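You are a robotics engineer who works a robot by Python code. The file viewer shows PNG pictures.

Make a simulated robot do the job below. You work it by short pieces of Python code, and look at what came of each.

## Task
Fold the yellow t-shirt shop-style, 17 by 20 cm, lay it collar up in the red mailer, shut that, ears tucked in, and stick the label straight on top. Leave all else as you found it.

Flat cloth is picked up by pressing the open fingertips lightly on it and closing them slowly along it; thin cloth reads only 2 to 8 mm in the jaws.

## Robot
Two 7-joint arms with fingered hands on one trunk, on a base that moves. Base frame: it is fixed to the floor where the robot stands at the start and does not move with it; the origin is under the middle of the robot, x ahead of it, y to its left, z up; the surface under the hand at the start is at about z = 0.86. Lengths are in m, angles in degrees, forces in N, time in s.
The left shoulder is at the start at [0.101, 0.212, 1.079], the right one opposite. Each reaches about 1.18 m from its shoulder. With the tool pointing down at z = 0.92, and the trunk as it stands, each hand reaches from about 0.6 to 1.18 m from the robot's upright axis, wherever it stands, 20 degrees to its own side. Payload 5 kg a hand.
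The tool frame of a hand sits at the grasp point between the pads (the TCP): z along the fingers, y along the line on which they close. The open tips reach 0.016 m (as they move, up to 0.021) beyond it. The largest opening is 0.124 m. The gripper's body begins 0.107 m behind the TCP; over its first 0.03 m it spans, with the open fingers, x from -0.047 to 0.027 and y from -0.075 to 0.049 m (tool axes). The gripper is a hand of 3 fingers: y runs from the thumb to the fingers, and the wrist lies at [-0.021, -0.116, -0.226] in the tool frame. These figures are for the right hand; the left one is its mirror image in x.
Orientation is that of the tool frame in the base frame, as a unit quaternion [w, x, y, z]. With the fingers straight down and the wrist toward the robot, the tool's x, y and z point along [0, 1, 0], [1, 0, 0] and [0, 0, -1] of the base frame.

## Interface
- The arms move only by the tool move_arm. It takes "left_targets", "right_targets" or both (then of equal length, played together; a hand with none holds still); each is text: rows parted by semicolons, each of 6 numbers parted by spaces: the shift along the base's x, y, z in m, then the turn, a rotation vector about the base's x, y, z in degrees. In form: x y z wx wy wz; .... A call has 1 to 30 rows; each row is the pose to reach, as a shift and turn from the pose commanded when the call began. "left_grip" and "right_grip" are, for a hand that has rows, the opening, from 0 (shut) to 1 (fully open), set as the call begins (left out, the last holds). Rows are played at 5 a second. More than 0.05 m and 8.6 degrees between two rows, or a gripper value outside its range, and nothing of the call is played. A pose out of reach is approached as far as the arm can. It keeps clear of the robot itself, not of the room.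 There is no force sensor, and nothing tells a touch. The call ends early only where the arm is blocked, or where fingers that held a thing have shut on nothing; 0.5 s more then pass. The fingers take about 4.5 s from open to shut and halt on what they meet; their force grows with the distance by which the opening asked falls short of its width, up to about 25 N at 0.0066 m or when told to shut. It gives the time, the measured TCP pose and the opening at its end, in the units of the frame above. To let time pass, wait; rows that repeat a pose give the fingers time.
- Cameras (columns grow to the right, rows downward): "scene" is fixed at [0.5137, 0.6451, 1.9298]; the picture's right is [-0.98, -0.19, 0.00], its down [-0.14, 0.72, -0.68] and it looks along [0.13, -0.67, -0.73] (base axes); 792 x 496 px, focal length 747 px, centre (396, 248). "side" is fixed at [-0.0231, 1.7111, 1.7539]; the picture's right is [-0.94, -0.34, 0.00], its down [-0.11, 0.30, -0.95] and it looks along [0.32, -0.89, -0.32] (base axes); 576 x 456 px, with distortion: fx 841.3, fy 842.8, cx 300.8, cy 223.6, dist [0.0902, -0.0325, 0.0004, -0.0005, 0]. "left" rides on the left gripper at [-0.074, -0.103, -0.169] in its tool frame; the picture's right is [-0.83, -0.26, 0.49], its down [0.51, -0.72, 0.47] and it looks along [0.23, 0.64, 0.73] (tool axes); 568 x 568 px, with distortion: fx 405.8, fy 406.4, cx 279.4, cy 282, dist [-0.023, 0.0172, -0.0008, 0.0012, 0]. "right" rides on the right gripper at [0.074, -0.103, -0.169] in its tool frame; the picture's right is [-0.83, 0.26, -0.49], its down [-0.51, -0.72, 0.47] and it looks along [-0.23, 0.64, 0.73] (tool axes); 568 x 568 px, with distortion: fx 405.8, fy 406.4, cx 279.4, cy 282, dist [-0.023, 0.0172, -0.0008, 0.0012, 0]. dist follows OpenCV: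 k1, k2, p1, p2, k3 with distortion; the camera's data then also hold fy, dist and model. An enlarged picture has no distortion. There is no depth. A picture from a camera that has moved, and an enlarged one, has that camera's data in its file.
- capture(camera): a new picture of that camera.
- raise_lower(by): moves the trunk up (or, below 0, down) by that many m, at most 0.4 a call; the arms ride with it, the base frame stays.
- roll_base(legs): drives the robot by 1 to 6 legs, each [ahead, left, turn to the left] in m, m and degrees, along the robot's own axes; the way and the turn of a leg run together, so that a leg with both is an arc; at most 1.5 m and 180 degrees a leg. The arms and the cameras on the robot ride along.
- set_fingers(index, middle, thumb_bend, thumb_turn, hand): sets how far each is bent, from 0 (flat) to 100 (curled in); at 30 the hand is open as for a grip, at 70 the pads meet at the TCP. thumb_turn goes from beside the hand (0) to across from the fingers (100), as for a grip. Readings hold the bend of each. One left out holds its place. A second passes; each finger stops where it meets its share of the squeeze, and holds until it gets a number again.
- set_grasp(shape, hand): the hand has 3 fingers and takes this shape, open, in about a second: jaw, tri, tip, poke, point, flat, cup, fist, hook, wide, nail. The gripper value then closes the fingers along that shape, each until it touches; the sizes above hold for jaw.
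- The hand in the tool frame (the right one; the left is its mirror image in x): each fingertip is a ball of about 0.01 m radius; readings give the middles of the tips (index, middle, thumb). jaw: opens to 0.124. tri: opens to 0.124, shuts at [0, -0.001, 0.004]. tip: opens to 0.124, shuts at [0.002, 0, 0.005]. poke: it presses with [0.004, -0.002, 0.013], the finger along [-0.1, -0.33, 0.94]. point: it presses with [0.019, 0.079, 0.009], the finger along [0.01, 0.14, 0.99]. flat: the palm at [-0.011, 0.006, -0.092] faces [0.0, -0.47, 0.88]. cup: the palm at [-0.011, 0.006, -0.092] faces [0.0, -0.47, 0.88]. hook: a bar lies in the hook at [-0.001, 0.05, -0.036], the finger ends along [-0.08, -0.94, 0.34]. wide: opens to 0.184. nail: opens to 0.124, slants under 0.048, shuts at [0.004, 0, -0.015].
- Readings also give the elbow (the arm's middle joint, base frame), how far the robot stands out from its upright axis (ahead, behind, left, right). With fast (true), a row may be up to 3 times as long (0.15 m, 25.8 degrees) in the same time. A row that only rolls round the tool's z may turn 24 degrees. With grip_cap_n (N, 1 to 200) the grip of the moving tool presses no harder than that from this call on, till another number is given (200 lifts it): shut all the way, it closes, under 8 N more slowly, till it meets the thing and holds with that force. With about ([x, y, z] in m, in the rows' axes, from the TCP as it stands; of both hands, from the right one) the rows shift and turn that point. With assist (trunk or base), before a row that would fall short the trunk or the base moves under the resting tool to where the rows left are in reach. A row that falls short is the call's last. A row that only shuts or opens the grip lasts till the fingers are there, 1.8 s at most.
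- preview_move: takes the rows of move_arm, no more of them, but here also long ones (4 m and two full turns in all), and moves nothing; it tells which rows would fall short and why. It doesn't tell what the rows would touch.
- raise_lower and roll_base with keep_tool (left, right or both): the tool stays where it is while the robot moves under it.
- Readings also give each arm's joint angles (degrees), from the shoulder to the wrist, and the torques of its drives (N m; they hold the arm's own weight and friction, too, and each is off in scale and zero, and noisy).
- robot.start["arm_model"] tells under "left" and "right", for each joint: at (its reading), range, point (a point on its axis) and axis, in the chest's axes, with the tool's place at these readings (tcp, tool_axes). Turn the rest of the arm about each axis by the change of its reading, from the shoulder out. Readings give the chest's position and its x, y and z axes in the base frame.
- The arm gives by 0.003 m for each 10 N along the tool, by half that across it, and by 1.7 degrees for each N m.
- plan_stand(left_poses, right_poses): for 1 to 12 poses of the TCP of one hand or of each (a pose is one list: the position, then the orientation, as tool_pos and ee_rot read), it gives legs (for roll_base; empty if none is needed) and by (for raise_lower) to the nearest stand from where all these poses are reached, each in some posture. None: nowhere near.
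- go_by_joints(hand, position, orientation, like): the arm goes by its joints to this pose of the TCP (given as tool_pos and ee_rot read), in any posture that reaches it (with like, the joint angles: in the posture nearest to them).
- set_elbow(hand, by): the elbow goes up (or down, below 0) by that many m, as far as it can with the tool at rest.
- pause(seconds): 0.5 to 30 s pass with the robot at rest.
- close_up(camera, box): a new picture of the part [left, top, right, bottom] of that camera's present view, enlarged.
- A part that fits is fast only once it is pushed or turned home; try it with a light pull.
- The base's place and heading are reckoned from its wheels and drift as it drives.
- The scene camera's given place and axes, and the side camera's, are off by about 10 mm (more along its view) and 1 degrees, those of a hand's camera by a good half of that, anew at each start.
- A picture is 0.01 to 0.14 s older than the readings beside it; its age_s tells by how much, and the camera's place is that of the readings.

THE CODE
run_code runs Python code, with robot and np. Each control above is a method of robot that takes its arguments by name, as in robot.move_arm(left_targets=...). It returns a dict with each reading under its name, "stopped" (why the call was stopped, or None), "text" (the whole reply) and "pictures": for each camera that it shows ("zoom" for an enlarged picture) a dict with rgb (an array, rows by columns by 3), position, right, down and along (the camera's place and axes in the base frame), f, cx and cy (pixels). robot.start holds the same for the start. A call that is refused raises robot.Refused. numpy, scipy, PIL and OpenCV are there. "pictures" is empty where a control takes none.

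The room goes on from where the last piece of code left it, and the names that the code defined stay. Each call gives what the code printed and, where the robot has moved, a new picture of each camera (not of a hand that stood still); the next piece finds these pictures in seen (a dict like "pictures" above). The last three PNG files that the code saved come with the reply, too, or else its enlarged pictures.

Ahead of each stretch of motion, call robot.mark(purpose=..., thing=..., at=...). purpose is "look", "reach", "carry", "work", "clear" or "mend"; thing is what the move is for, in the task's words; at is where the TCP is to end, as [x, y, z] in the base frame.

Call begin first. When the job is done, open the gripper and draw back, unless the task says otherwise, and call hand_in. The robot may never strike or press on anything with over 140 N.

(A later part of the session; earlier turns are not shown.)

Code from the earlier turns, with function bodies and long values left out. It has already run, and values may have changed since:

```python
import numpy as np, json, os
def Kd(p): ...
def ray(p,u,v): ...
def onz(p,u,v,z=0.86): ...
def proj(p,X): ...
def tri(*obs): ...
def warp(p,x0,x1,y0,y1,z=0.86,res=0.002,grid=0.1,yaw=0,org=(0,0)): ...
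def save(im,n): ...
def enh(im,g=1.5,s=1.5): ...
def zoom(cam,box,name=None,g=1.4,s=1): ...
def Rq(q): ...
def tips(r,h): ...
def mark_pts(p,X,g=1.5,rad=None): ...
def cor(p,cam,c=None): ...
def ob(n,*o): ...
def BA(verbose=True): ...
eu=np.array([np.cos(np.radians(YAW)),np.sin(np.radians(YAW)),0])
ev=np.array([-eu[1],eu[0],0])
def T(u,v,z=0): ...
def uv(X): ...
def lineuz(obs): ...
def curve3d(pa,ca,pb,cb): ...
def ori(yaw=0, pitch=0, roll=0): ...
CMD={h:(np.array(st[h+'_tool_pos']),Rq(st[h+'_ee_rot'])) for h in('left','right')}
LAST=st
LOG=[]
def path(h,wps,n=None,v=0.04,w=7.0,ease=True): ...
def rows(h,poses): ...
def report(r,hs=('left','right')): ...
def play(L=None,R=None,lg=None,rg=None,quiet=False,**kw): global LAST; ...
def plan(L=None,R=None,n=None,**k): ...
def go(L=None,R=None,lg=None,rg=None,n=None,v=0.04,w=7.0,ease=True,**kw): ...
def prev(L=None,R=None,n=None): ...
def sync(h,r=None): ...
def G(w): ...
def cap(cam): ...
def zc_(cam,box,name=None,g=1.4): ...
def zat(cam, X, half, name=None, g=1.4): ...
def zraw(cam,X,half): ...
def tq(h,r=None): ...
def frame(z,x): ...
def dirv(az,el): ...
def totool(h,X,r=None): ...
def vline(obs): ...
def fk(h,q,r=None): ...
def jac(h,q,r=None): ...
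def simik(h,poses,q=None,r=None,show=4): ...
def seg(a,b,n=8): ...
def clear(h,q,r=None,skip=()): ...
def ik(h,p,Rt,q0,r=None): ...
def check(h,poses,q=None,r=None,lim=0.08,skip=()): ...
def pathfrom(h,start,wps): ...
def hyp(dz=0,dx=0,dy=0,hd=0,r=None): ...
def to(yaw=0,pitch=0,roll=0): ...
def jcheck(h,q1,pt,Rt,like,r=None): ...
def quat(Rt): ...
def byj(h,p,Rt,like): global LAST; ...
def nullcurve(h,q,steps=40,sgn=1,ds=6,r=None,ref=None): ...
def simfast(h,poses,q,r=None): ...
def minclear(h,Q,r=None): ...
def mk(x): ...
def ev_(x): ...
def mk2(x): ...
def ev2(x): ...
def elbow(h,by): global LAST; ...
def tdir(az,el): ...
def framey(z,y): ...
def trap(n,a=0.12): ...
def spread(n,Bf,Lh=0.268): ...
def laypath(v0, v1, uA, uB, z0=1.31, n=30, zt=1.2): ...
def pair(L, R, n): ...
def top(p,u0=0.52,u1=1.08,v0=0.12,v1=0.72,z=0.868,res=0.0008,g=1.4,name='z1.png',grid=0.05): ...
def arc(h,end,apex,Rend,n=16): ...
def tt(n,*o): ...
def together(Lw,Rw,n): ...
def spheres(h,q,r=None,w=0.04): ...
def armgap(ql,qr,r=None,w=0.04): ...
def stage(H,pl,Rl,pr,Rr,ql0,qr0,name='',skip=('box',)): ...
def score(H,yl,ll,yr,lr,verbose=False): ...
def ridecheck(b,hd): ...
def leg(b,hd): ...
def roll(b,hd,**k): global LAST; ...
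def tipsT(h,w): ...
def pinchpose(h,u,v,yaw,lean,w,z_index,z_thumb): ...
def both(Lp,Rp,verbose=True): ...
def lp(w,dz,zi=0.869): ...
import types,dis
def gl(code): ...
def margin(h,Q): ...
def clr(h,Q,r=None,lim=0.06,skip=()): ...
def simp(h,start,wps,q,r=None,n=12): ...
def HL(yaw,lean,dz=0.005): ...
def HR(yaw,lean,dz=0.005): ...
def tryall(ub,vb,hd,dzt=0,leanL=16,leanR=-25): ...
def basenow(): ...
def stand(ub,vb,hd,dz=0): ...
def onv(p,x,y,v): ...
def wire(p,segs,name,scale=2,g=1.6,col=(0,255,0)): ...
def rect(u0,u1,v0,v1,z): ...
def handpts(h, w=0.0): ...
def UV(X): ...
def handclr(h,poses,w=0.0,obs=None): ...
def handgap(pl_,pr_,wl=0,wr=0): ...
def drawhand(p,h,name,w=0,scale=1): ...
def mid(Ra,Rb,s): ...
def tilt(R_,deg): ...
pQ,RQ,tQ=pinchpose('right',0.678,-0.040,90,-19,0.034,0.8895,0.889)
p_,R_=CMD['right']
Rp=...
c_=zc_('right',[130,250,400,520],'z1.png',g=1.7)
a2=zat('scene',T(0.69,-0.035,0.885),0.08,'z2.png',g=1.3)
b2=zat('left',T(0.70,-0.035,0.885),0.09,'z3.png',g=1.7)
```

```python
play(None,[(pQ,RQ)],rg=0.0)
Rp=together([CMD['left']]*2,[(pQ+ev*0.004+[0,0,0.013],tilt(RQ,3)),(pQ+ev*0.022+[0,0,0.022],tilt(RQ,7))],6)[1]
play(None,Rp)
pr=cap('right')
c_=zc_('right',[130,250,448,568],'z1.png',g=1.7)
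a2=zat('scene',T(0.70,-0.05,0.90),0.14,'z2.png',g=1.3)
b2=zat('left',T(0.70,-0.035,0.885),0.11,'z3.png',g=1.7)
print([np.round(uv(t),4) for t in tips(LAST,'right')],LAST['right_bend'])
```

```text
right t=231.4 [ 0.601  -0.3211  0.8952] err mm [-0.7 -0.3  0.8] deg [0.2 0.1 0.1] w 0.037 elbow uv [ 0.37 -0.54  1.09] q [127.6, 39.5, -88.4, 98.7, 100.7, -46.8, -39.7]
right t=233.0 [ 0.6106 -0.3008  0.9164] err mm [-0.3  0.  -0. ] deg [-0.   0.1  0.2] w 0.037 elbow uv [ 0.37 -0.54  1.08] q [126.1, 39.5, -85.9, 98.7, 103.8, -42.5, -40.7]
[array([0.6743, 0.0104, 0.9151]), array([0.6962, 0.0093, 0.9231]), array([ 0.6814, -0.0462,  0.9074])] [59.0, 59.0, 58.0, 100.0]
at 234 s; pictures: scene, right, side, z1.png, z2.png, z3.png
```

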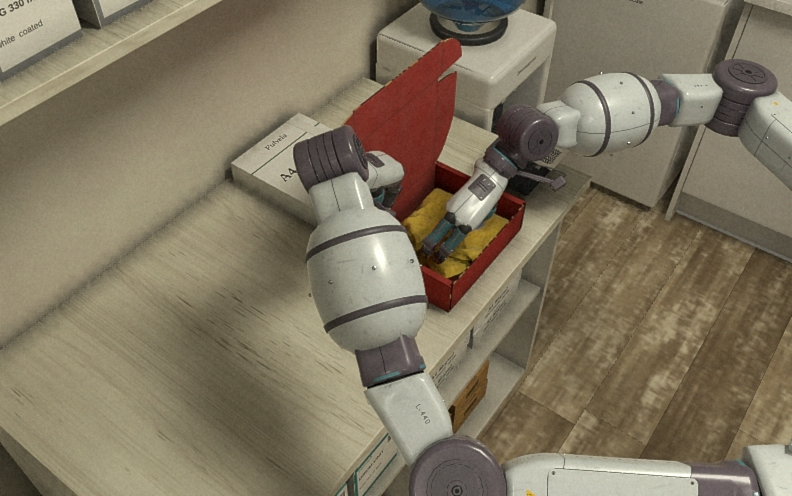

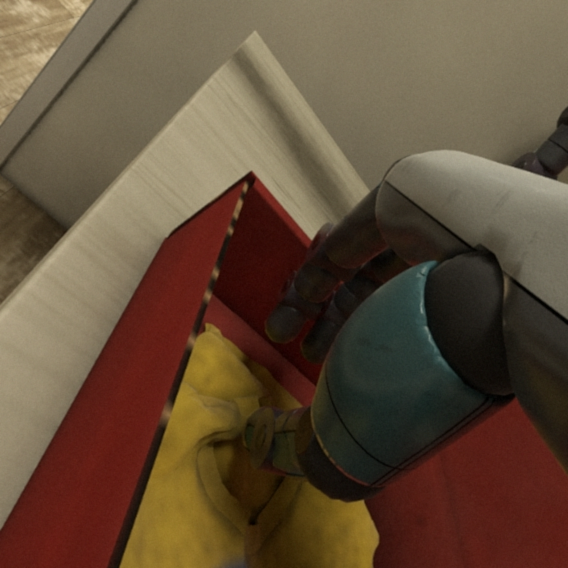

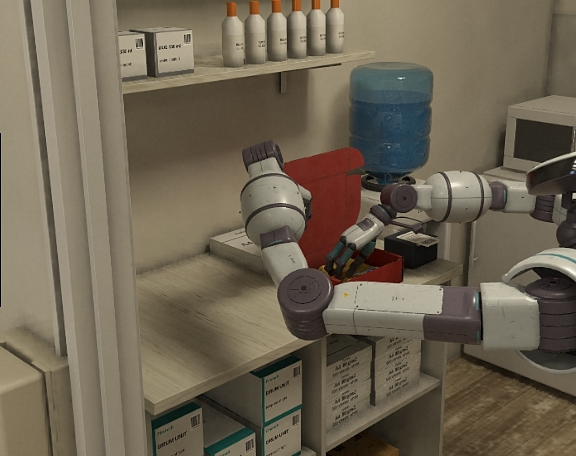

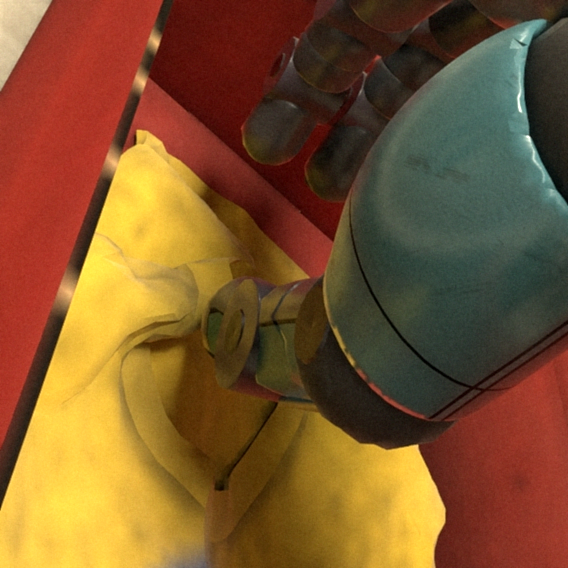

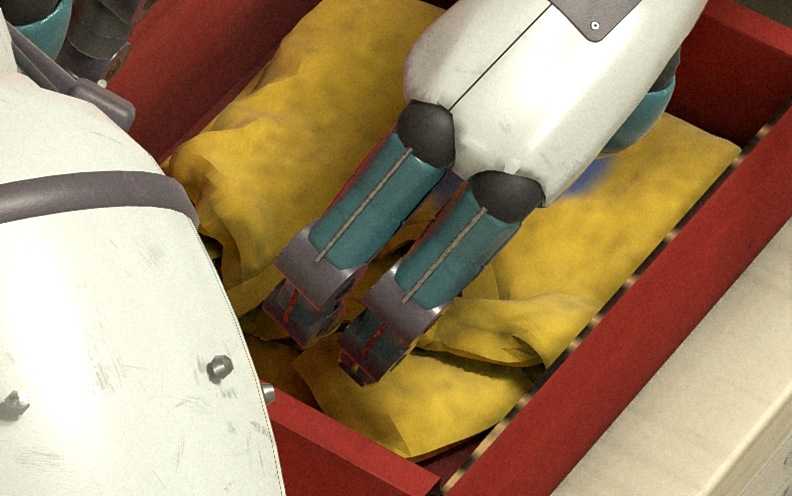

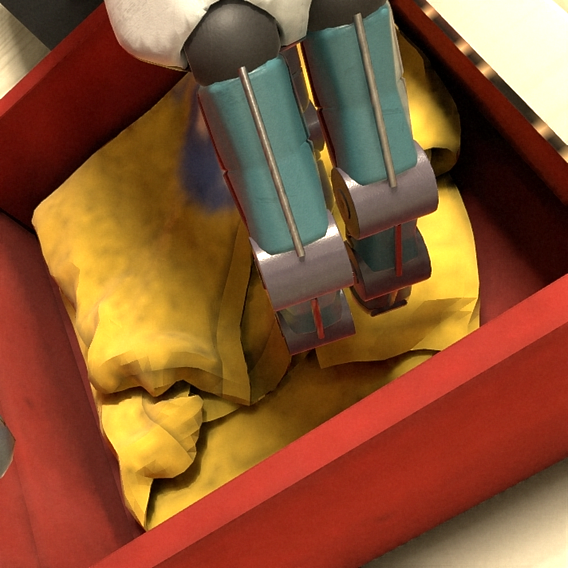

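```python
print(type(LOG),len(LOG)); 
for e in LOG[-2:]:
    s=str(e); print(s[:1500]); print('---')
dis.dis(play)
```

```text
FOR_ITER                26 (to L9)
                UNPACK_SEQUENCE          2
                STORE_FAST_STORE_FAST  103 (h, p)
                LOAD_GLOBAL             15 (rows + NULL)
                LOAD_FAST_LOAD_FAST    103 (h, p)
                LOAD_FAST_LOAD_FAST    170 (i, i)
                LOAD_CONST               4 (30)
                BINARY_OP                0 (+)
                BINARY_SLICE
                CALL                     2
                LOAD_FAST_LOAD_FAST    182 (a, h)
                LOAD_CONST               5 ('_targets')
                BINARY_OP                0 (+)
                STORE_SUBSCR
                JUMP_BACKWARD           28 (to L8)
        L9:     END_FOR
                POP_TOP

  38            LOAD_FAST                2 (lg)
                POP_JUMP_IF_NONE        14 (to L10)
                LOAD_GLOBAL             17 (float + NULL)
                LOAD_FAST                2 (lg)
                CALL                     1
                LOAD_FAST               11 (a)
                LOAD_CONST               6 ('left_grip')
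                STORE_SUBSCR

  39   L10:     LOAD_FAST                3 (rg)
                POP_JUMP_IF_NONE        14 (to L11)
                LOAD_GLOBAL             17 (float + NULL)
                LOAD_FAST                3 (rg)
                CALL                     1
                LOAD_FAST               11 (a)
                LOAD_CONST               7 ('right_grip')
                STORE_SUBSCR

  40   L11:     LOAD_GLOBAL             18 (robot)
                LOAD_ATTR               20 (move_arm)
                PUSH_NULL
                LOAD_CONST              15 (())
                BUILD_MAP                0
                LOAD_FAST               11 (a)
                DICT_MERGE               1
                CALL_FUNCTION_EX         1
                STORE_FAST              12 (r)

  41            LOAD_FAST                8 (pl)
                LOAD_ATTR               13 (items + NULL|self)
                CALL                     0
                GET_ITER
       L12:     FOR_ITER                22 (to L13)
                UNPACK_SEQUENCE          2
                STORE_FAST_STORE_FAST  103 (h, p)
                LOAD_FAST_LOAD_FAST    122 (p, i)
                LOAD_FAST               10 (i)
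                LOAD_CONST               4 (30)
                BINARY_OP                0 (+)
                BINARY_SLICE
                LOAD_CONST               8 (-1)
                BINARY_SUBSCR
                LOAD_GLOBAL             22 (CMD)
                LOAD_FAST                6 (h)
                STORE_SUBSCR
                JUMP_BACKWARD           24 (to L12)
       L13:     END_FOR
                POP_TOP

  42            LOAD_FAST               12 (r)
                STORE_GLOBAL            12 (LAST)
                LOAD_GLOBAL             26 (LOG)
                LOAD_ATTR               29 (append + NULL|self)
                LOAD_FAST               12 (r)
                LOAD_ATTR               13 (items + NULL|self)
                CALL                     0
                GET_ITER
                LOAD_FAST_AND_CLEAR     13 (k)
                LOAD_FAST_AND_CLEAR     14 (v)
                SWAP                     3
       L14:     BUILD_MAP                0
                SWAP                     2
                GET_ITER
       L15:     FOR_ITER                15 (to L18)
                UNPACK_SEQUENCE          2
                STORE_FAST_STORE_FAST  222 (k, v)
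                LOAD_FAST               13 (k)
                LOAD_CONST               9 ('pictures')
                COMPARE_OP             119 (bool(!=))
       L16:     POP_JUMP_IF_TRUE         2 (to L17)
                JUMP_BACKWARD           13 (to L15)
       L17:     LOAD_FAST_LOAD_FAST    222 (k, v)
                MAP_ADD                  2
                JUMP_BACKWARD           17 (to L15)
       L18:     END_FOR
                POP_TOP
       L19:     SWAP                     3
                STORE_FAST              14 (v)
                STORE_FAST              13 (k)
                CALL                     1
                POP_TOP

  43            LOAD_FAST               12 (r)
                LOAD_ATTR               31 (get + NULL|self)
                LOAD_CONST              10 ('stopped')
                CALL                     1
                TO_BOOL
                POP_JUMP_IF_TRUE         2 (to L20)
                JUMP_BACKWARD          248 (to L7)
       L20:     POP_TOP
                JUMP_FORWARD             2 (to L22)

  35   L21:     END_FOR
                POP_TOP

  44   L22:     LOAD_FAST                4 (quiet)
                TO_BOOL
                POP_JUMP_IF_FALSE       22 (to L23)
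                LOAD_FAST_CHECK         12 (r)
                LOAD_ATTR               31 (get + NULL|self)
                LOAD_CONST              10 ('stopped')
                CALL                     1
                TO_BOOL
                POP_JUMP_IF_FALSE       21 (to L24)
       L23:     LOAD_GLOBAL             33 (report + NULL)
                LOAD_FAST_CHECK         12 (r)
                LOAD_GLOBAL             35 (list + NULL)
                LOAD_FAST                8 (pl)
                CALL                     1
                CALL                     2
                POP_TOP

  45   L24:     LOAD_FAST               12 (r)
                LOAD_CONST              11 ('text')
                BINARY_SUBSCR
                LOAD_ATTR               37 (split + NULL|self)
                LOAD_CONST              12 ('\n')
                CALL                     1
                GET_ITER
                LOAD_FAST_AND_CLEAR     15 (l)
                SWAP                     2
       L25:     BUILD_LIST               0
                SWAP                     2
                GET_ITER
       L26:     FOR_ITER                30 (to L29)
                STORE_FAST_LOAD_FAST   255 (l, l)
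                LOAD_ATTR               37 (split + NULL|self)
                LOAD_CONST              13 (':')
                CALL                     1
                LOAD_CONST               3 (0)
                BINARY_SUBSCR
                LOAD_FAST               12 (r)
                CONTAINS_OP              1
       L27:     POP_JUMP_IF_TRUE         2 (to L28)
                JUMP_BACKWARD           28 (to L26)
       L28:     LOAD_FAST               15 (l)
                LIST_APPEND              2
                JUMP_BACKWARD           32 (to L26)
       L29:     END_FOR
                POP_TOP
       L30:     STORE_FAST              16 (extra)
                STORE_FAST              15 (l)

  46            LOAD_FAST               16 (extra)
                TO_BOOL
                POP_JUMP_IF_FALSE       12 (to L31)
                LOAD_GLOBAL             39 (print + NULL)
                LOAD_CONST              14 ('TEXT:')
                LOAD_FAST               16 (extra)
                CALL                     2
                POP_TOP

  47   L31:     LOAD_FAST               12 (r)
                RETURN_VALUE

  --   L32:     SWAP                     2
                POP_TOP

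  33            SWAP                     3
                STORE_FAST               7 (p)
                STORE_FAST               6 (h)
                RERAISE                  0

  --   L33:     SWAP                     2
                POP_TOP

  42            SWAP                     3
                STORE_FAST              14 (v)
                STORE_FAST              13 (k)
                RERAISE                  0

  --   L34:     SWAP                     2
                POP_TOP

  45            SWAP                     2
                STORE_FAST              15 (l)
                RERAISE                  0
ExceptionTable:
  L1 to L3 -> L32 [3]
  L4 to L6 -> L32 [3]
  L14 to L16 -> L33 [6]
  L17 to L19 -> L33 [6]
  L25 to L27 -> L34 [2]
  L28 to L30 -> L34 [2]
at 234 s; pictures: none, as the robot has not moved
```

```python
for e in LOG[-3:]:
    print({k:e[k] for k in ('time','stopped','right_width','right_bend','left_width','left_bend','right_shape')})
print(LOG[-2]['text'])
```

```text
{'time': 226.2, 'stopped': None, 'right_width': 0.037, 'right_bend': [59.0, 59.0, 58.0, 100.0], 'left_width': 0.036, 'left_bend': [59.0, 59.0, 58.0, 100.0], 'right_shape': 'jaw'}
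{'time': 231.4, 'stopped': None, 'right_width': 0.037, 'right_bend': [59.0, 59.0, 58.0, 100.0], 'left_width': 0.036, 'left_bend': [59.0, 59.0, 58.0, 100.0], 'right_shape': 'jaw'}
{'time': 233.0, 'stopped': None, 'right_width': 0.037, 'right_bend': [59.0, 59.0, 58.0, 100.0], 'left_width': 0.036, 'left_bend': [59.0, 59.0, 58.0, 100.0], 'right_shape': 'jaw'}
time: 231.4
left_tool_pos: [0.7334, -0.2183, 1.0421]
left_ee_rot: [0.032, 0.978, -0.176, 0.104]
left_width: 0.036
left_shape: jaw
left_bend: [59.0, 59.0, 58.0, 100.0]
left_fingertips: [[-0.0086, 0.026, 0.0051], [0.0157, 0.0267, 0.005], [0.0, -0.0279, 0.0039]]
left_joint angles: [120.1, 35.9, -53.9, 75.9, 98.0, -85.7, -50.5]
left_joint torques: [47.04, 4.11, 14.98, 5.04, 1.1, 0.73, 0.24]
left_elbow: [0.52, 0.22, 1.0539]
right_tool_pos: [0.601, -0.3211, 0.8952]
right_ee_rot: [0.17, 0.218, 0.961, 0.013]
right_width: 0.037
right_shape: jaw
right_bend: [59.0, 59.0, 58.0, 100.0]
right_fingertips: [[0.0082, 0.0276, 0.0051], [-0.0152, 0.0282, 0.0045], [0.0, -0.0294, 0.0029]]
right_joint angles: [127.6, 39.5, -88.4, 98.7, 100.7, -46.8, -39.7]
right_joint torques: [40.78, -1.08, 20.27, -0.83, 0.44, 1.39, 0.13]
right_elbow: [0.1131, -0.646, 1.0859]
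right joints allow a turn about the tool's z of: [180.0, -150.0]
trunk travel left (down, up): [-0.266, 0.297]
robot x, y, heading: [-0.135, 0.002, -24.6]
stands out: [0.91, 0.3, 0.56, 0.57]
chest position: [-0.0566, -0.0331, 1.0899]
chest axes: [[0.7313, -0.3319, -0.5958], [0.4133, 0.9106, 0.0], [0.5425, -0.2463, 0.8031]]
at 234 s; pictures: none, as the robot has not moved
```

```python
print(G(0.031),G(0.035))
Rp=together([CMD['left']]*2,[(pQ+ev*0.003+[0,0,0.017],tilt(RQ,3)),(pQ,RQ)],7)[1]
play(None,Rp,rg=G(0.031))
print([np.round(uv(t),4) for t in tips(LAST,'right')],LAST['right_bend'],LAST['right_width'])
c_=zc_('right',[130,250,400,520],'z1.png',g=1.7)
```

```text
0.25 0.28225806451612906
right t=237.4 [ 0.6012 -0.3206  0.8955] err mm [-0.5  0.2  1.1] deg [ 0.  -0.1  0.1] w 0.0307 elbow uv [ 0.37 -0.54  1.09] q [128.2, 39.5, -89.1, 98.9, 100.6, -46.3, -39.5]
[array([ 0.6748, -0.0147,  0.8913]), array([ 0.6967, -0.015 ,  0.899 ]), array([ 0.6813, -0.0651,  0.8911])] [60.0, 60.0, 60.0, 100.0] 0.0307
at 237 s; pictures: scene, right, side, z1.png
```

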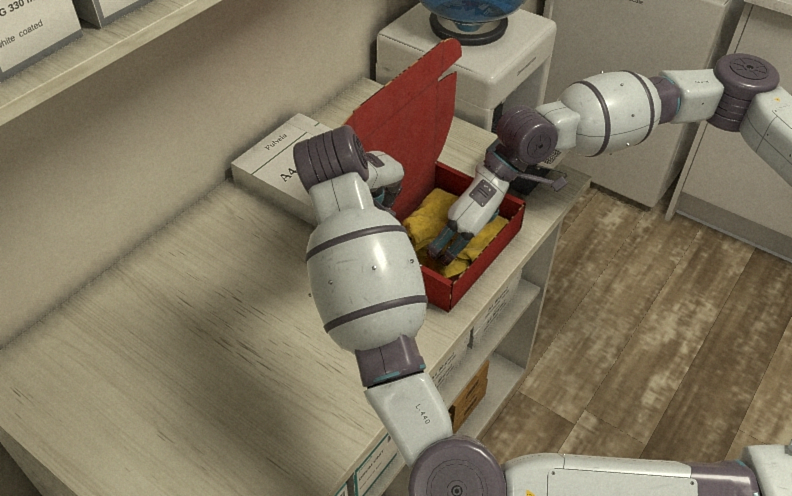

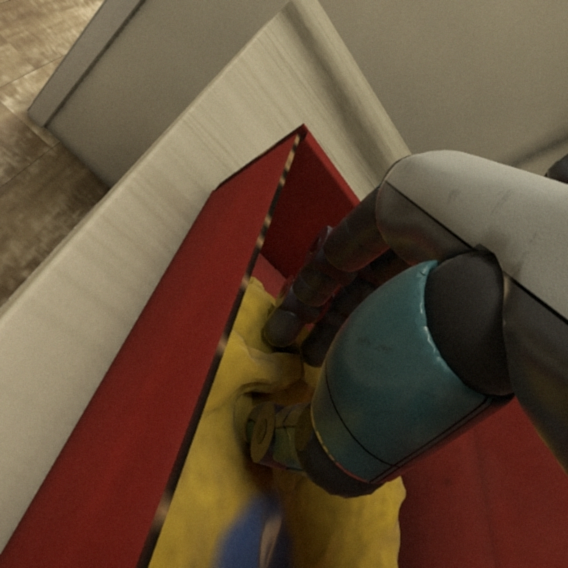

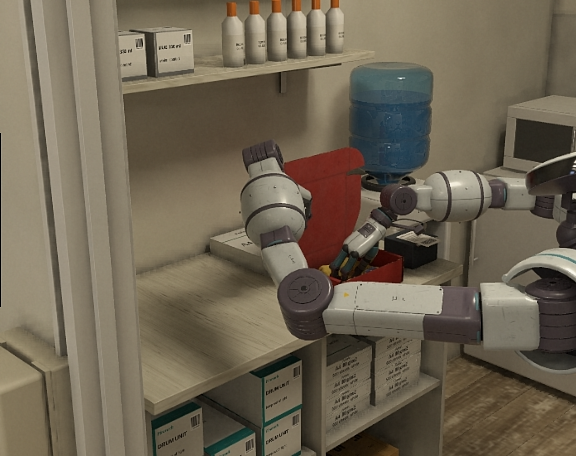

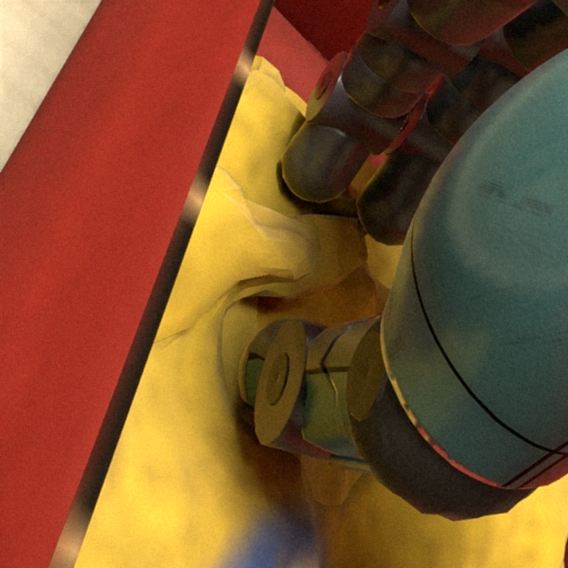

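```python
play(None,[(pQ,RQ)],rg=0.0)
print(LAST['right_bend'],LAST['right_width'])
if LAST['right_width']<0.015:
    Rp=together([CMD['left']]*2,[(pQ+ev*0.004+[0,0,0.013],tilt(RQ,3)),(pQ+ev*0.022+[0,0,0.022],tilt(RQ,7))],6)[1]
    play(None,Rp)
pr=cap('right')
c_=zc_('right',[130,250,448,568],'z1.png',g=1.7)
a2=zat('scene',T(0.70,-0.05,0.90),0.14,'z2.png',g=1.3)
b2=zat('left',T(0.70,-0.035,0.885),0.11,'z3.png',g=1.7)
print([np.round(uv(t),4) for t in tips(LAST,'right')],LAST['right_bend'])
```

```text
right t=239.5 [ 0.601  -0.3206  0.8955] err mm [-0.7  0.2  1.1] deg [ 0.  -0.1  0.1] w 0.0 elbow uv [ 0.37 -0.54  1.09] q [128.2, 39.5, -89.1, 98.9, 100.6, -46.3, -39.5]
[68.0, 72.0, 70.0, 100.0] 0.0
right t=241.1 [ 0.6105 -0.3003  0.9166] err mm [-0.4  0.5  0.2] deg [-0.2 -0.2  0.1] w 0.0 elbow uv [ 0.37 -0.54  1.08] q [126.6, 39.6, -86.5, 98.9, 104.0, -42.2, -40.8]
[array([ 0.6736, -0.0115,  0.9101]), array([ 0.6945, -0.0178,  0.9197]), array([ 0.6841, -0.0249,  0.9122])] [68.0, 72.0, 70.0, 100.0]
at 242 s; pictures: scene, right, side, z1.png, z2.png, z3.png
```

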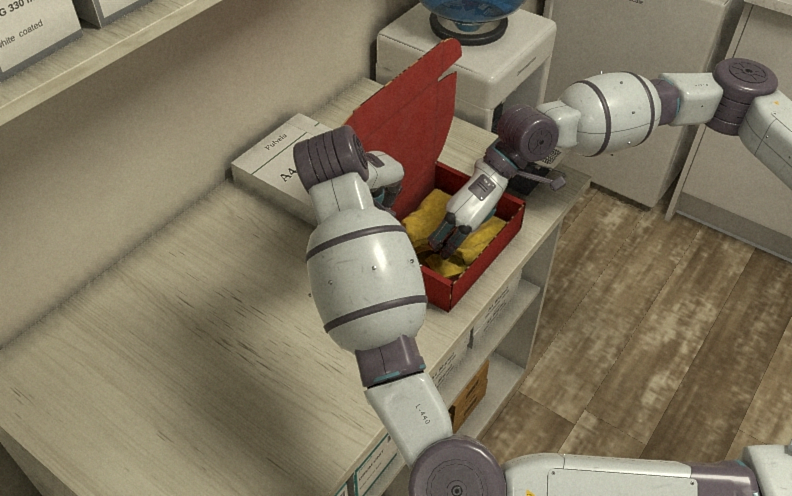

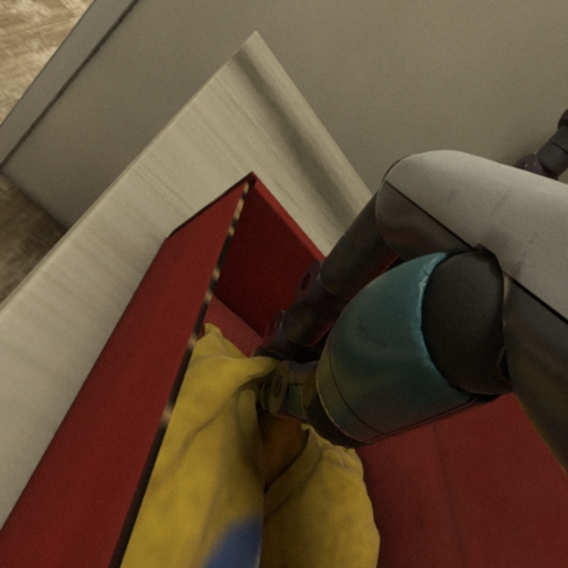

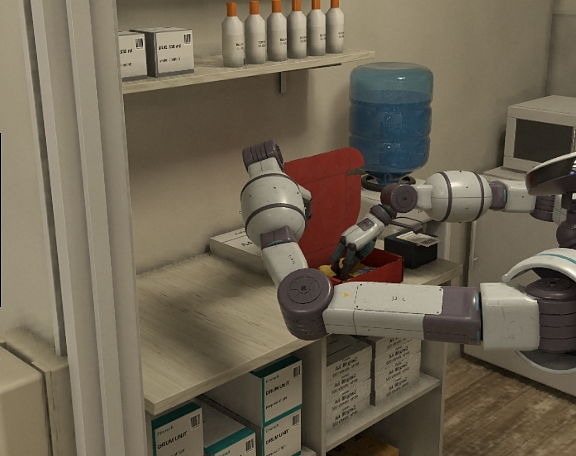

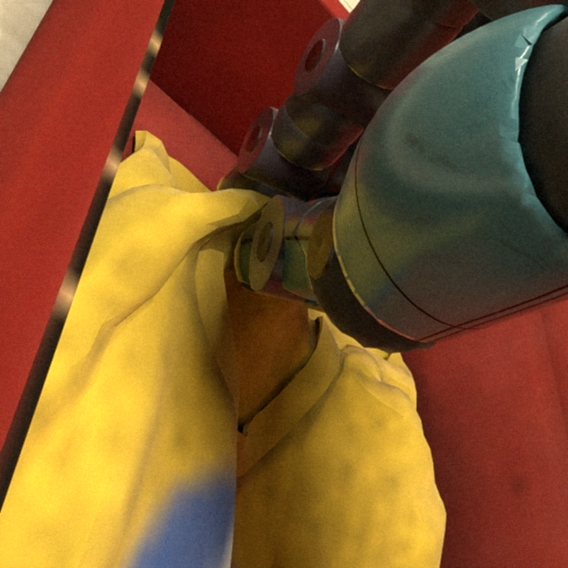

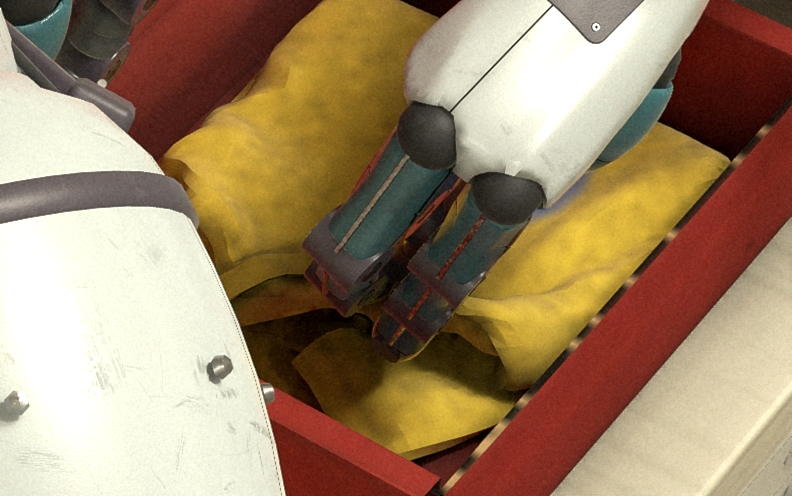

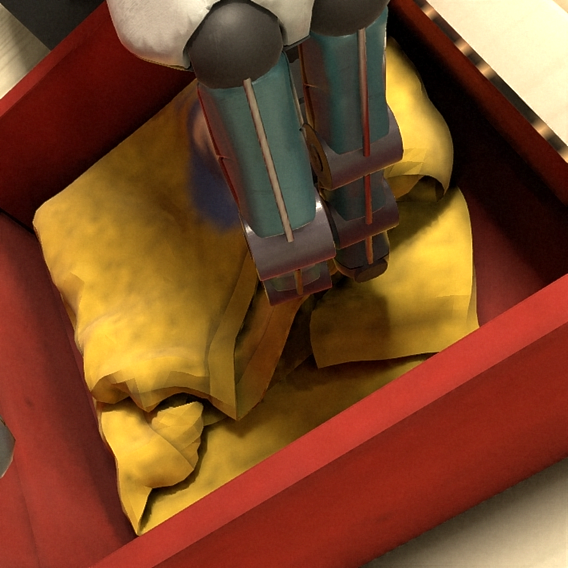

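```python
Rp=together([CMD['left']]*2,[(T(0.681,0.0,0.924),tilt(RQ,12)),(T(0.682,0.014,0.928),tilt(RQ,16))],7)[1]
print(handclr('right',Rp,0.0)); check('right',Rp)
play(None,Rp)
pr=cap('right')
c_=zc_('right',[130,250,448,568],'z1.png',g=1.7)
a2=zat('scene',T(0.70,-0.05,0.90),0.14,'z2.png',g=1.3)
b2=zat('left',T(0.70,-0.035,0.885),0.11,'z3.png',g=1.7)
print([np.round(uv(t),4) for t in tips(LAST,'right')],LAST['right_bend'])
```

```text
{'front': 0.031, 'lw': 0.012}
right q [123.  39. -83.  99. 107. -36. -43.] err 0.000 margin 43 (J1) {'box': (-0.014, 'thumb'), 'table': (0.071, 'thumb'), 'disp': (0.079, 'fore')}
right t=245.9 [ 0.6243 -0.2718  0.9282] err mm [-1.2  0.5  0.2] deg [-0.2  0.  -0.1] w 0.0 elbow uv [ 0.37 -0.54  1.05] q [122.2, 38.9, -82.4, 98.7, 106.6, -36.4, -42.3]
[array([0.6752, 0.0213, 0.9217]), array([0.6952, 0.0133, 0.9311]), array([0.6847, 0.0075, 0.9227])] [69.0, 72.0, 70.0, 100.0]
at 247 s; pictures: scene, right, side, z1.png, z2.png, z3.png
```

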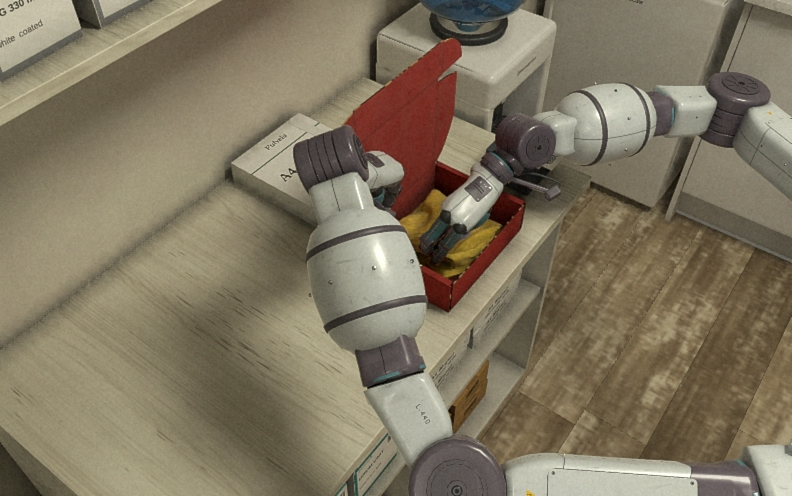

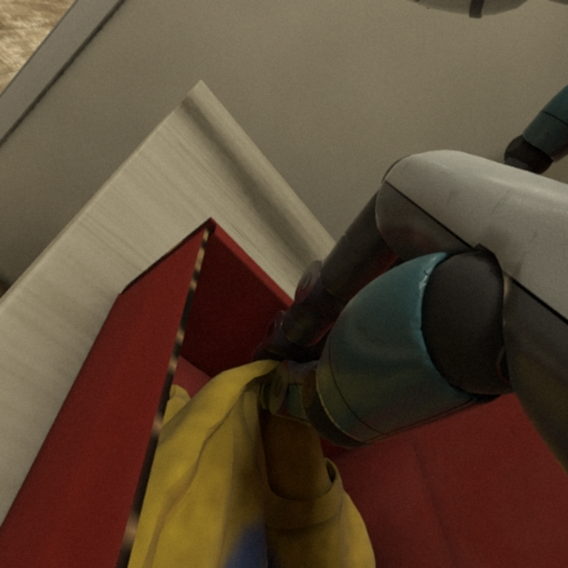

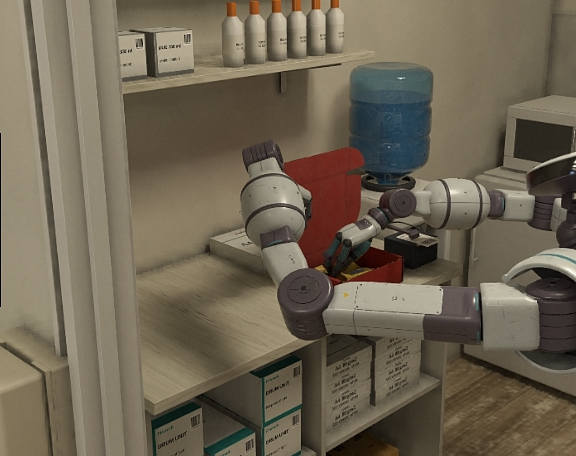

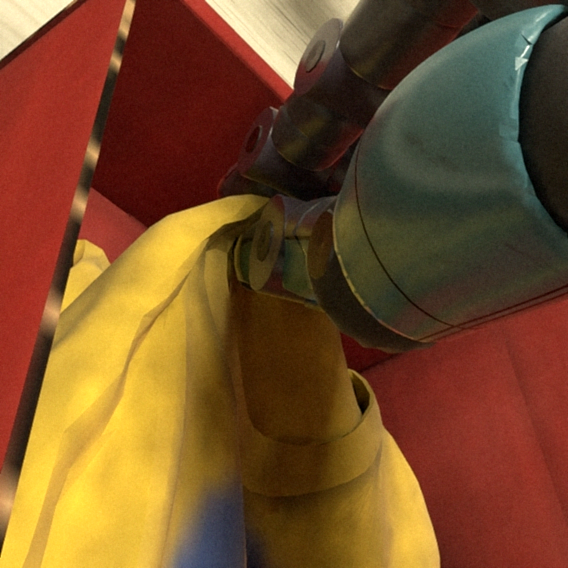

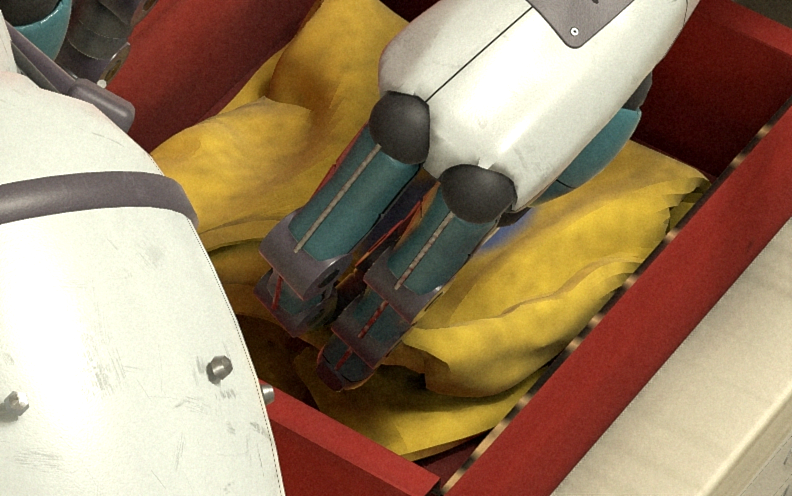

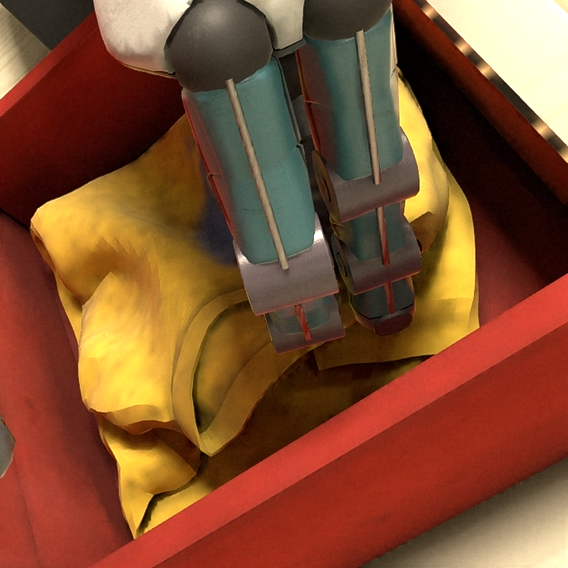

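```python
b3=zat('left',T(0.765,-0.015,0.89),0.05,'z1.png',g=1.8)
c3=zc_('right',[280,420,428,568],'z2.png',g=1.7)
top(b2,0.60,0.83,-0.20,0.06,z=0.89,res=0.0003,name='z3.png',grid=0.02,g=1.7)
tt('far collar corner',(b2,207,455),(c_,352,371))
for z in (0.885,0.895,0.905): print(z,[np.round(uv(onz(b2,x,y,z)),3) for x,y in[(207,455),(170,428),(120,432),(92,410),(80,350)]])
for z in (0.885,0.895,0.905): print('R',z,[np.round(uv(onz(c_,x,y,z)),3) for x,y in[(352,371),(385,430),(420,490),(440,560)]])
```

```text
far collar corner [0.7544 0.017  0.8997] [0.004, 0.004]
0.885 [array([0.756, 0.011, 0.885]), array([ 0.767, -0.009,  0.885]), array([ 0.788, -0.022,  0.885]), array([ 0.798, -0.04 ,  0.885]), array([ 0.794, -0.073,  0.885])]
0.895 [array([0.753, 0.017, 0.895]), array([ 0.762, -0.002,  0.895]), array([ 0.783, -0.014,  0.895]), array([ 0.792, -0.032,  0.895]), array([ 0.789, -0.064,  0.895])]
0.905 [array([0.749, 0.024, 0.905]), array([0.758, 0.005, 0.905]), array([ 0.778, -0.006,  0.905]), array([ 0.787, -0.024,  0.905]), array([ 0.783, -0.054,  0.905])]
R 0.885 [array([0.786, 0.036, 0.885]), array([0.805, 0.021, 0.885]), array([0.826, 0.006, 0.885]), array([ 0.831, -0.016,  0.885])]
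R 0.895 [array([0.769, 0.024, 0.895]), array([0.787, 0.009, 0.895]), array([ 0.805, -0.004,  0.895]), array([ 0.811, -0.024,  0.895])]
R 0.905 [array([0.752, 0.011, 0.905]), array([ 0.768, -0.002,  0.905]), array([ 0.785, -0.014,  0.905]), array([ 0.79 , -0.033,  0.905])]
at 249 s; pictures: z1.png, z2.png, z3.png
```

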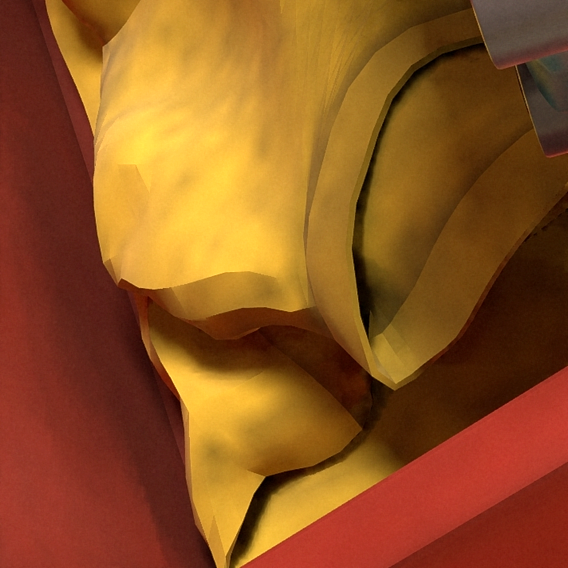

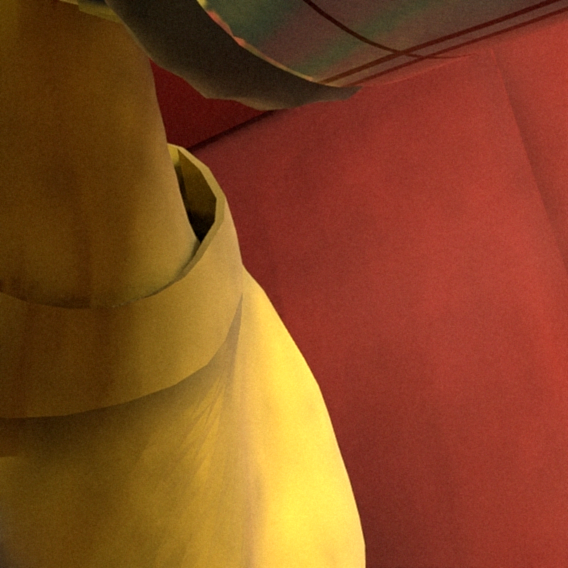

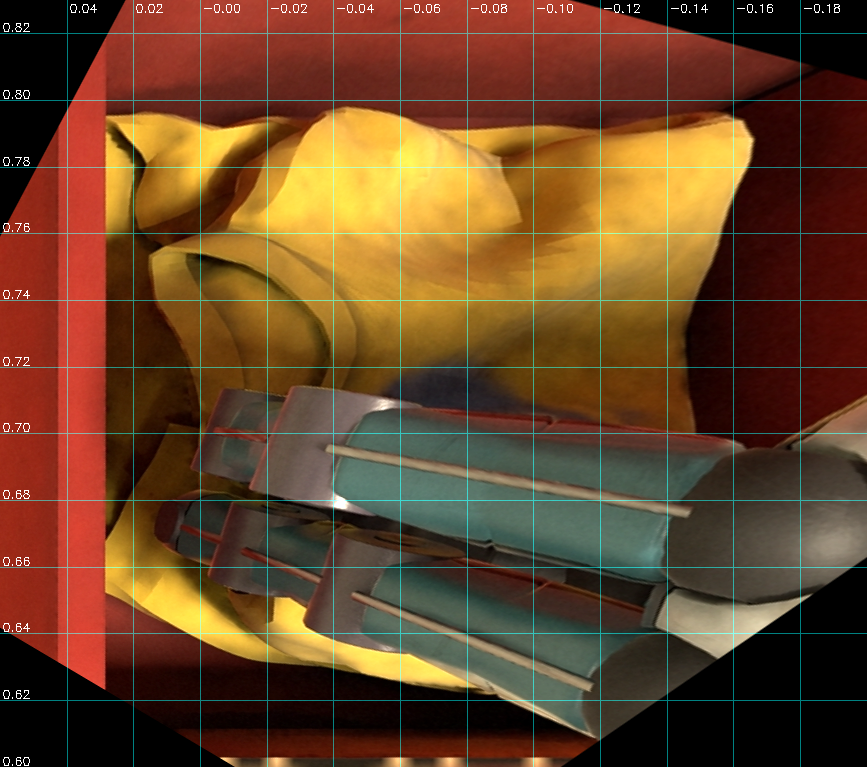

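```python
Rp=together([CMD['left']]*2,[(T(0.679,0.019,0.918),tilt(RQ,18)),(T(0.677,0.020,0.903),tilt(RQ,19))],6)[1]
print(handclr('right',Rp,0.0),handclr('right',Rp,0.015)); check('right',Rp)
play(None,Rp)
pr=cap('right')
c_=zc_('right',[130,250,448,568],'z1.png',g=1.7)
a2=zat('scene',T(0.70,-0.05,0.90),0.14,'z2.png',g=1.3)
b2=zat('left',T(0.70,-0.035,0.885),0.12,'z3.png',g=1.7)
```

```text
{'front': 0.013, 'lw': 0.001} {'front': 0.013, 'lw': -0.004}
right q [118.  39. -82.  99. 107. -33. -45.] err 0.000 margin 44 (J4) {'box': (-0.017, 'thumb'), 'table': (0.047, 'thumb'), 'disp': (0.051, 'fore')}
right t=253.5 [ 0.6231 -0.2645  0.9032] err mm [-0.3  0.2  0.2] deg [ 0.1 -0.1 -0.1] w 0.0 elbow uv [ 0.37 -0.54  1.03] q [118.5, 39.4, -81.9, 99.6, 107.1, -32.3, -44.7]
at 254 s; pictures: scene, right, side, z1.png, z2.png, z3.png
```

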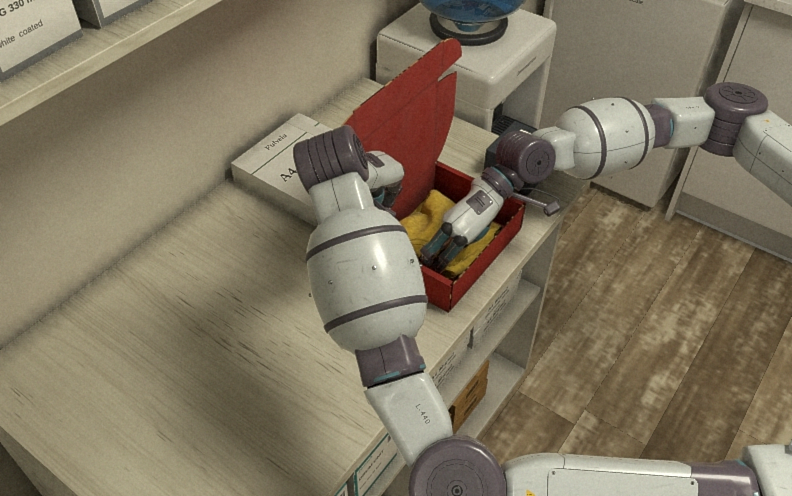

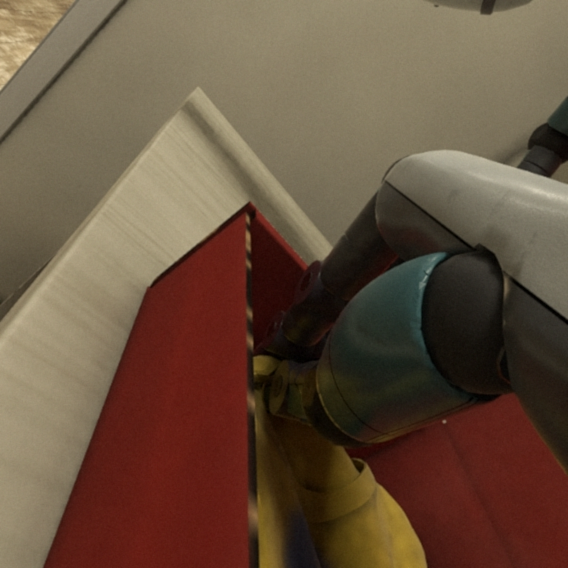

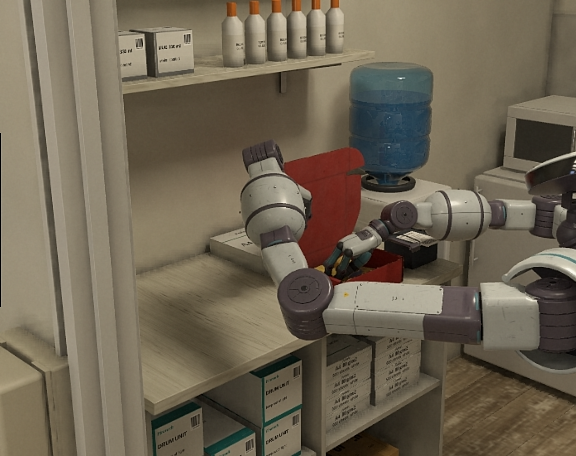

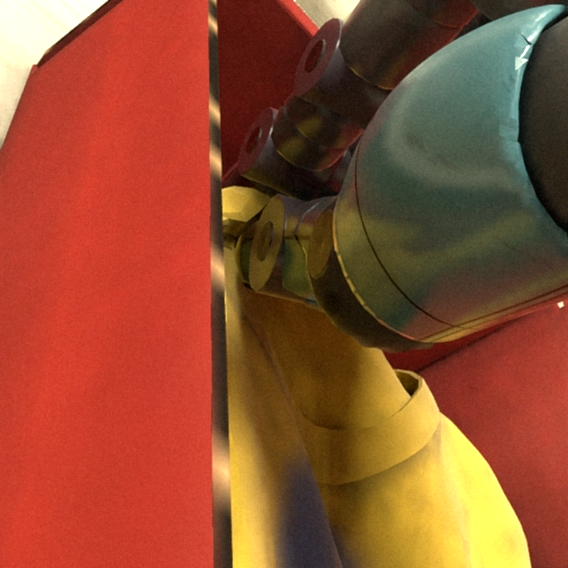

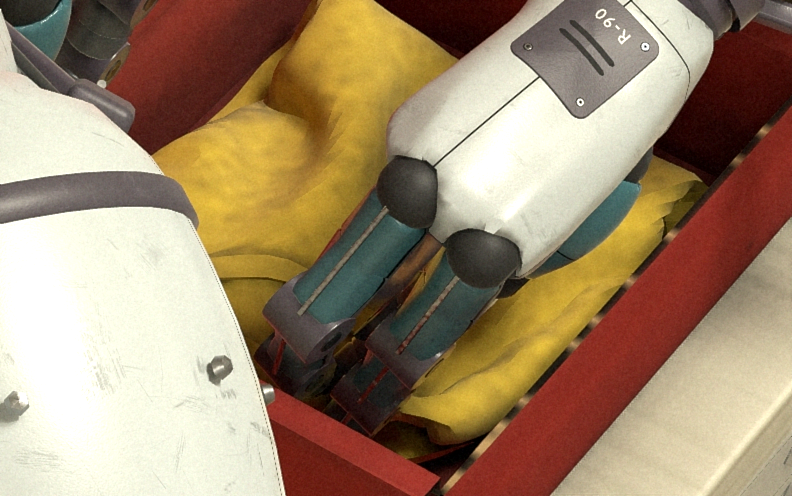

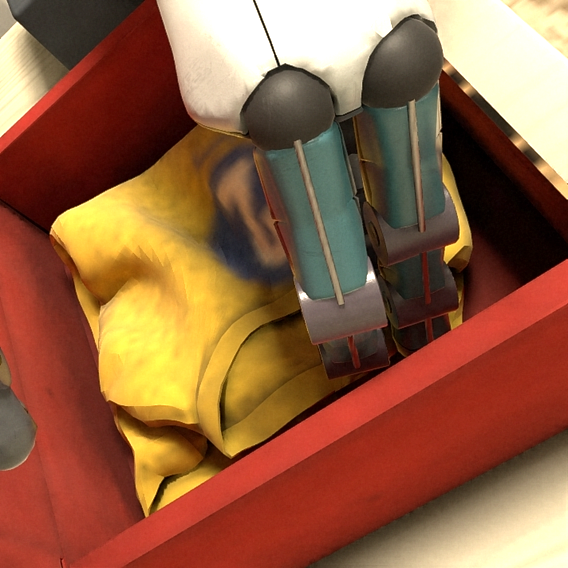

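```python
pS,RS,tS=pinchpose('right',0.770,-0.016,88,-17,0.034,0.897,0.893)
print(np.round(uv(pS),3),tS)
Rp=together([CMD['left']]*2,[(T(0.677,0.015,0.905),tilt(RQ,19)),(T(0.677,0.012,0.912),tilt(RQ,19))],4)[1]
print(handclr('right',Rp,0.02))
play(None,Rp,rg=G(0.022))
print(LAST['right_width'])
if LAST['right_width']>0.012:
    Rp=together([CMD['left']]*3,[(T(0.678,0.010,0.930),tilt(RQ,17)),(T(0.715,-0.005,0.952),mid(tilt(RQ,15),RS,0.5)),(pS+[0,0,0.045],RS)],11)[1]
    print(handclr('right',Rp,0.034),min(handgap(CMD['left'],x,0.035,0.035) for x in Rp)); check('right',Rp)
```

```text
[ 0.773 -0.016  0.9  ] 9.056825864321963
{'front': 0.013, 'lw': -0.003}
right t=257.9 [ 0.6194 -0.2721  0.9119] err mm [-0.7 -0.1 -0.1] deg [ 0.1 -0.1 -0.1] w 0.0205 elbow uv [ 0.37 -0.54  1.03] q [118.6, 40.2, -81.0, 99.8, 107.8, -33.4, -45.1]
0.0205
{'front': 0.019, 'back': 0.015, 'lw': 0.0, 'lid': 0.013} 0.027
right q [128.  30. -84.  80. 109. -52. -49.] err 0.000 margin 42 (J1) {'lid': (0.01, 'tip'), 'box': (-0.014, 'thumb'), 'table': (0.058, 'thumb'), 'disp': (0.06, 'fore'), 'a4': (0.075, 'tip'), 'lid2': (0.01, 'tip')}
at 258 s; pictures: scene, right, side
```

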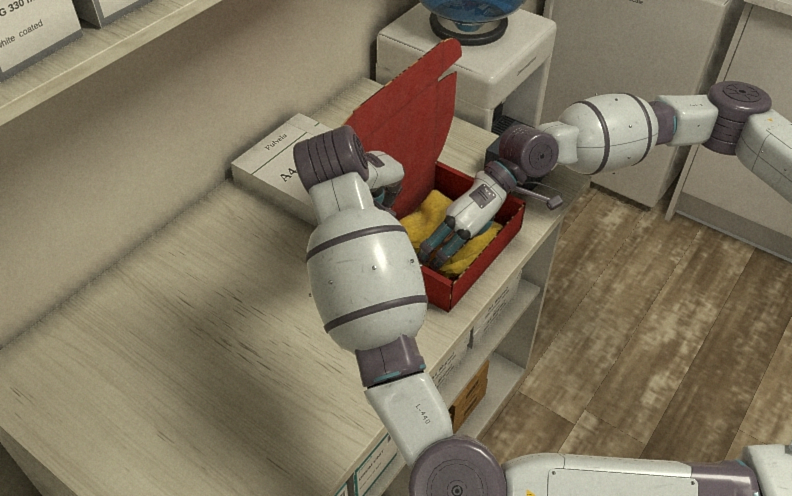

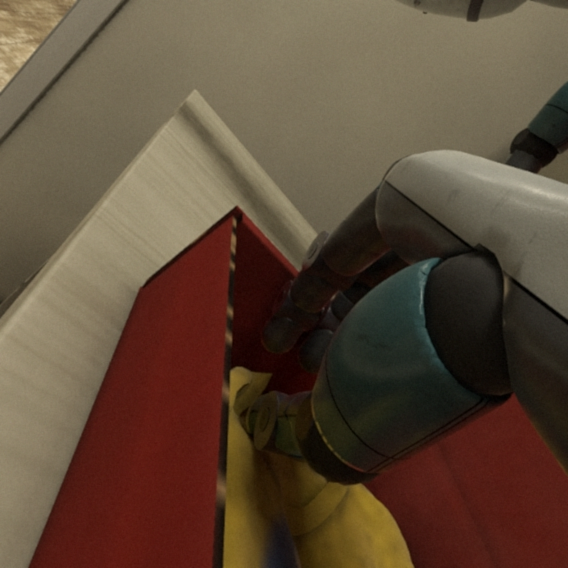

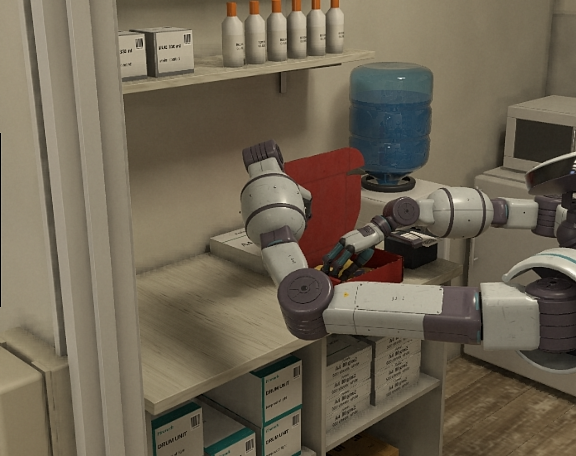

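```python
robot.mark(purpose="mend",thing="yellow t-shirt shoulder",at=list(map(float,pS)))
play(None,Rp,rg=G(0.032))
pr=cap('right')
top(pr,0.60,0.83,-0.20,0.07,z=0.885,res=0.0003,name='z1.png',grid=0.02,g=1.7)
a2=zat('scene',T(0.70,-0.05,0.90),0.14,'z2.png',g=1.3)
b2=zat('left',T(0.70,-0.035,0.885),0.12,'z3.png',g=1.7)
```

```text
right t=260.6 [ 0.6933 -0.3378  0.9457] err mm [-2.   0.1  0.6] deg [0.3 0.1 0.1] w 0.0294 elbow uv [ 0.41 -0.48  1.1 ] q [128.4, 30.6, -84.5, 79.9, 110.1, -51.4, -48.7]
at 261 s; pictures: scene, right, side, z1.png, z2.png, z3.png
```

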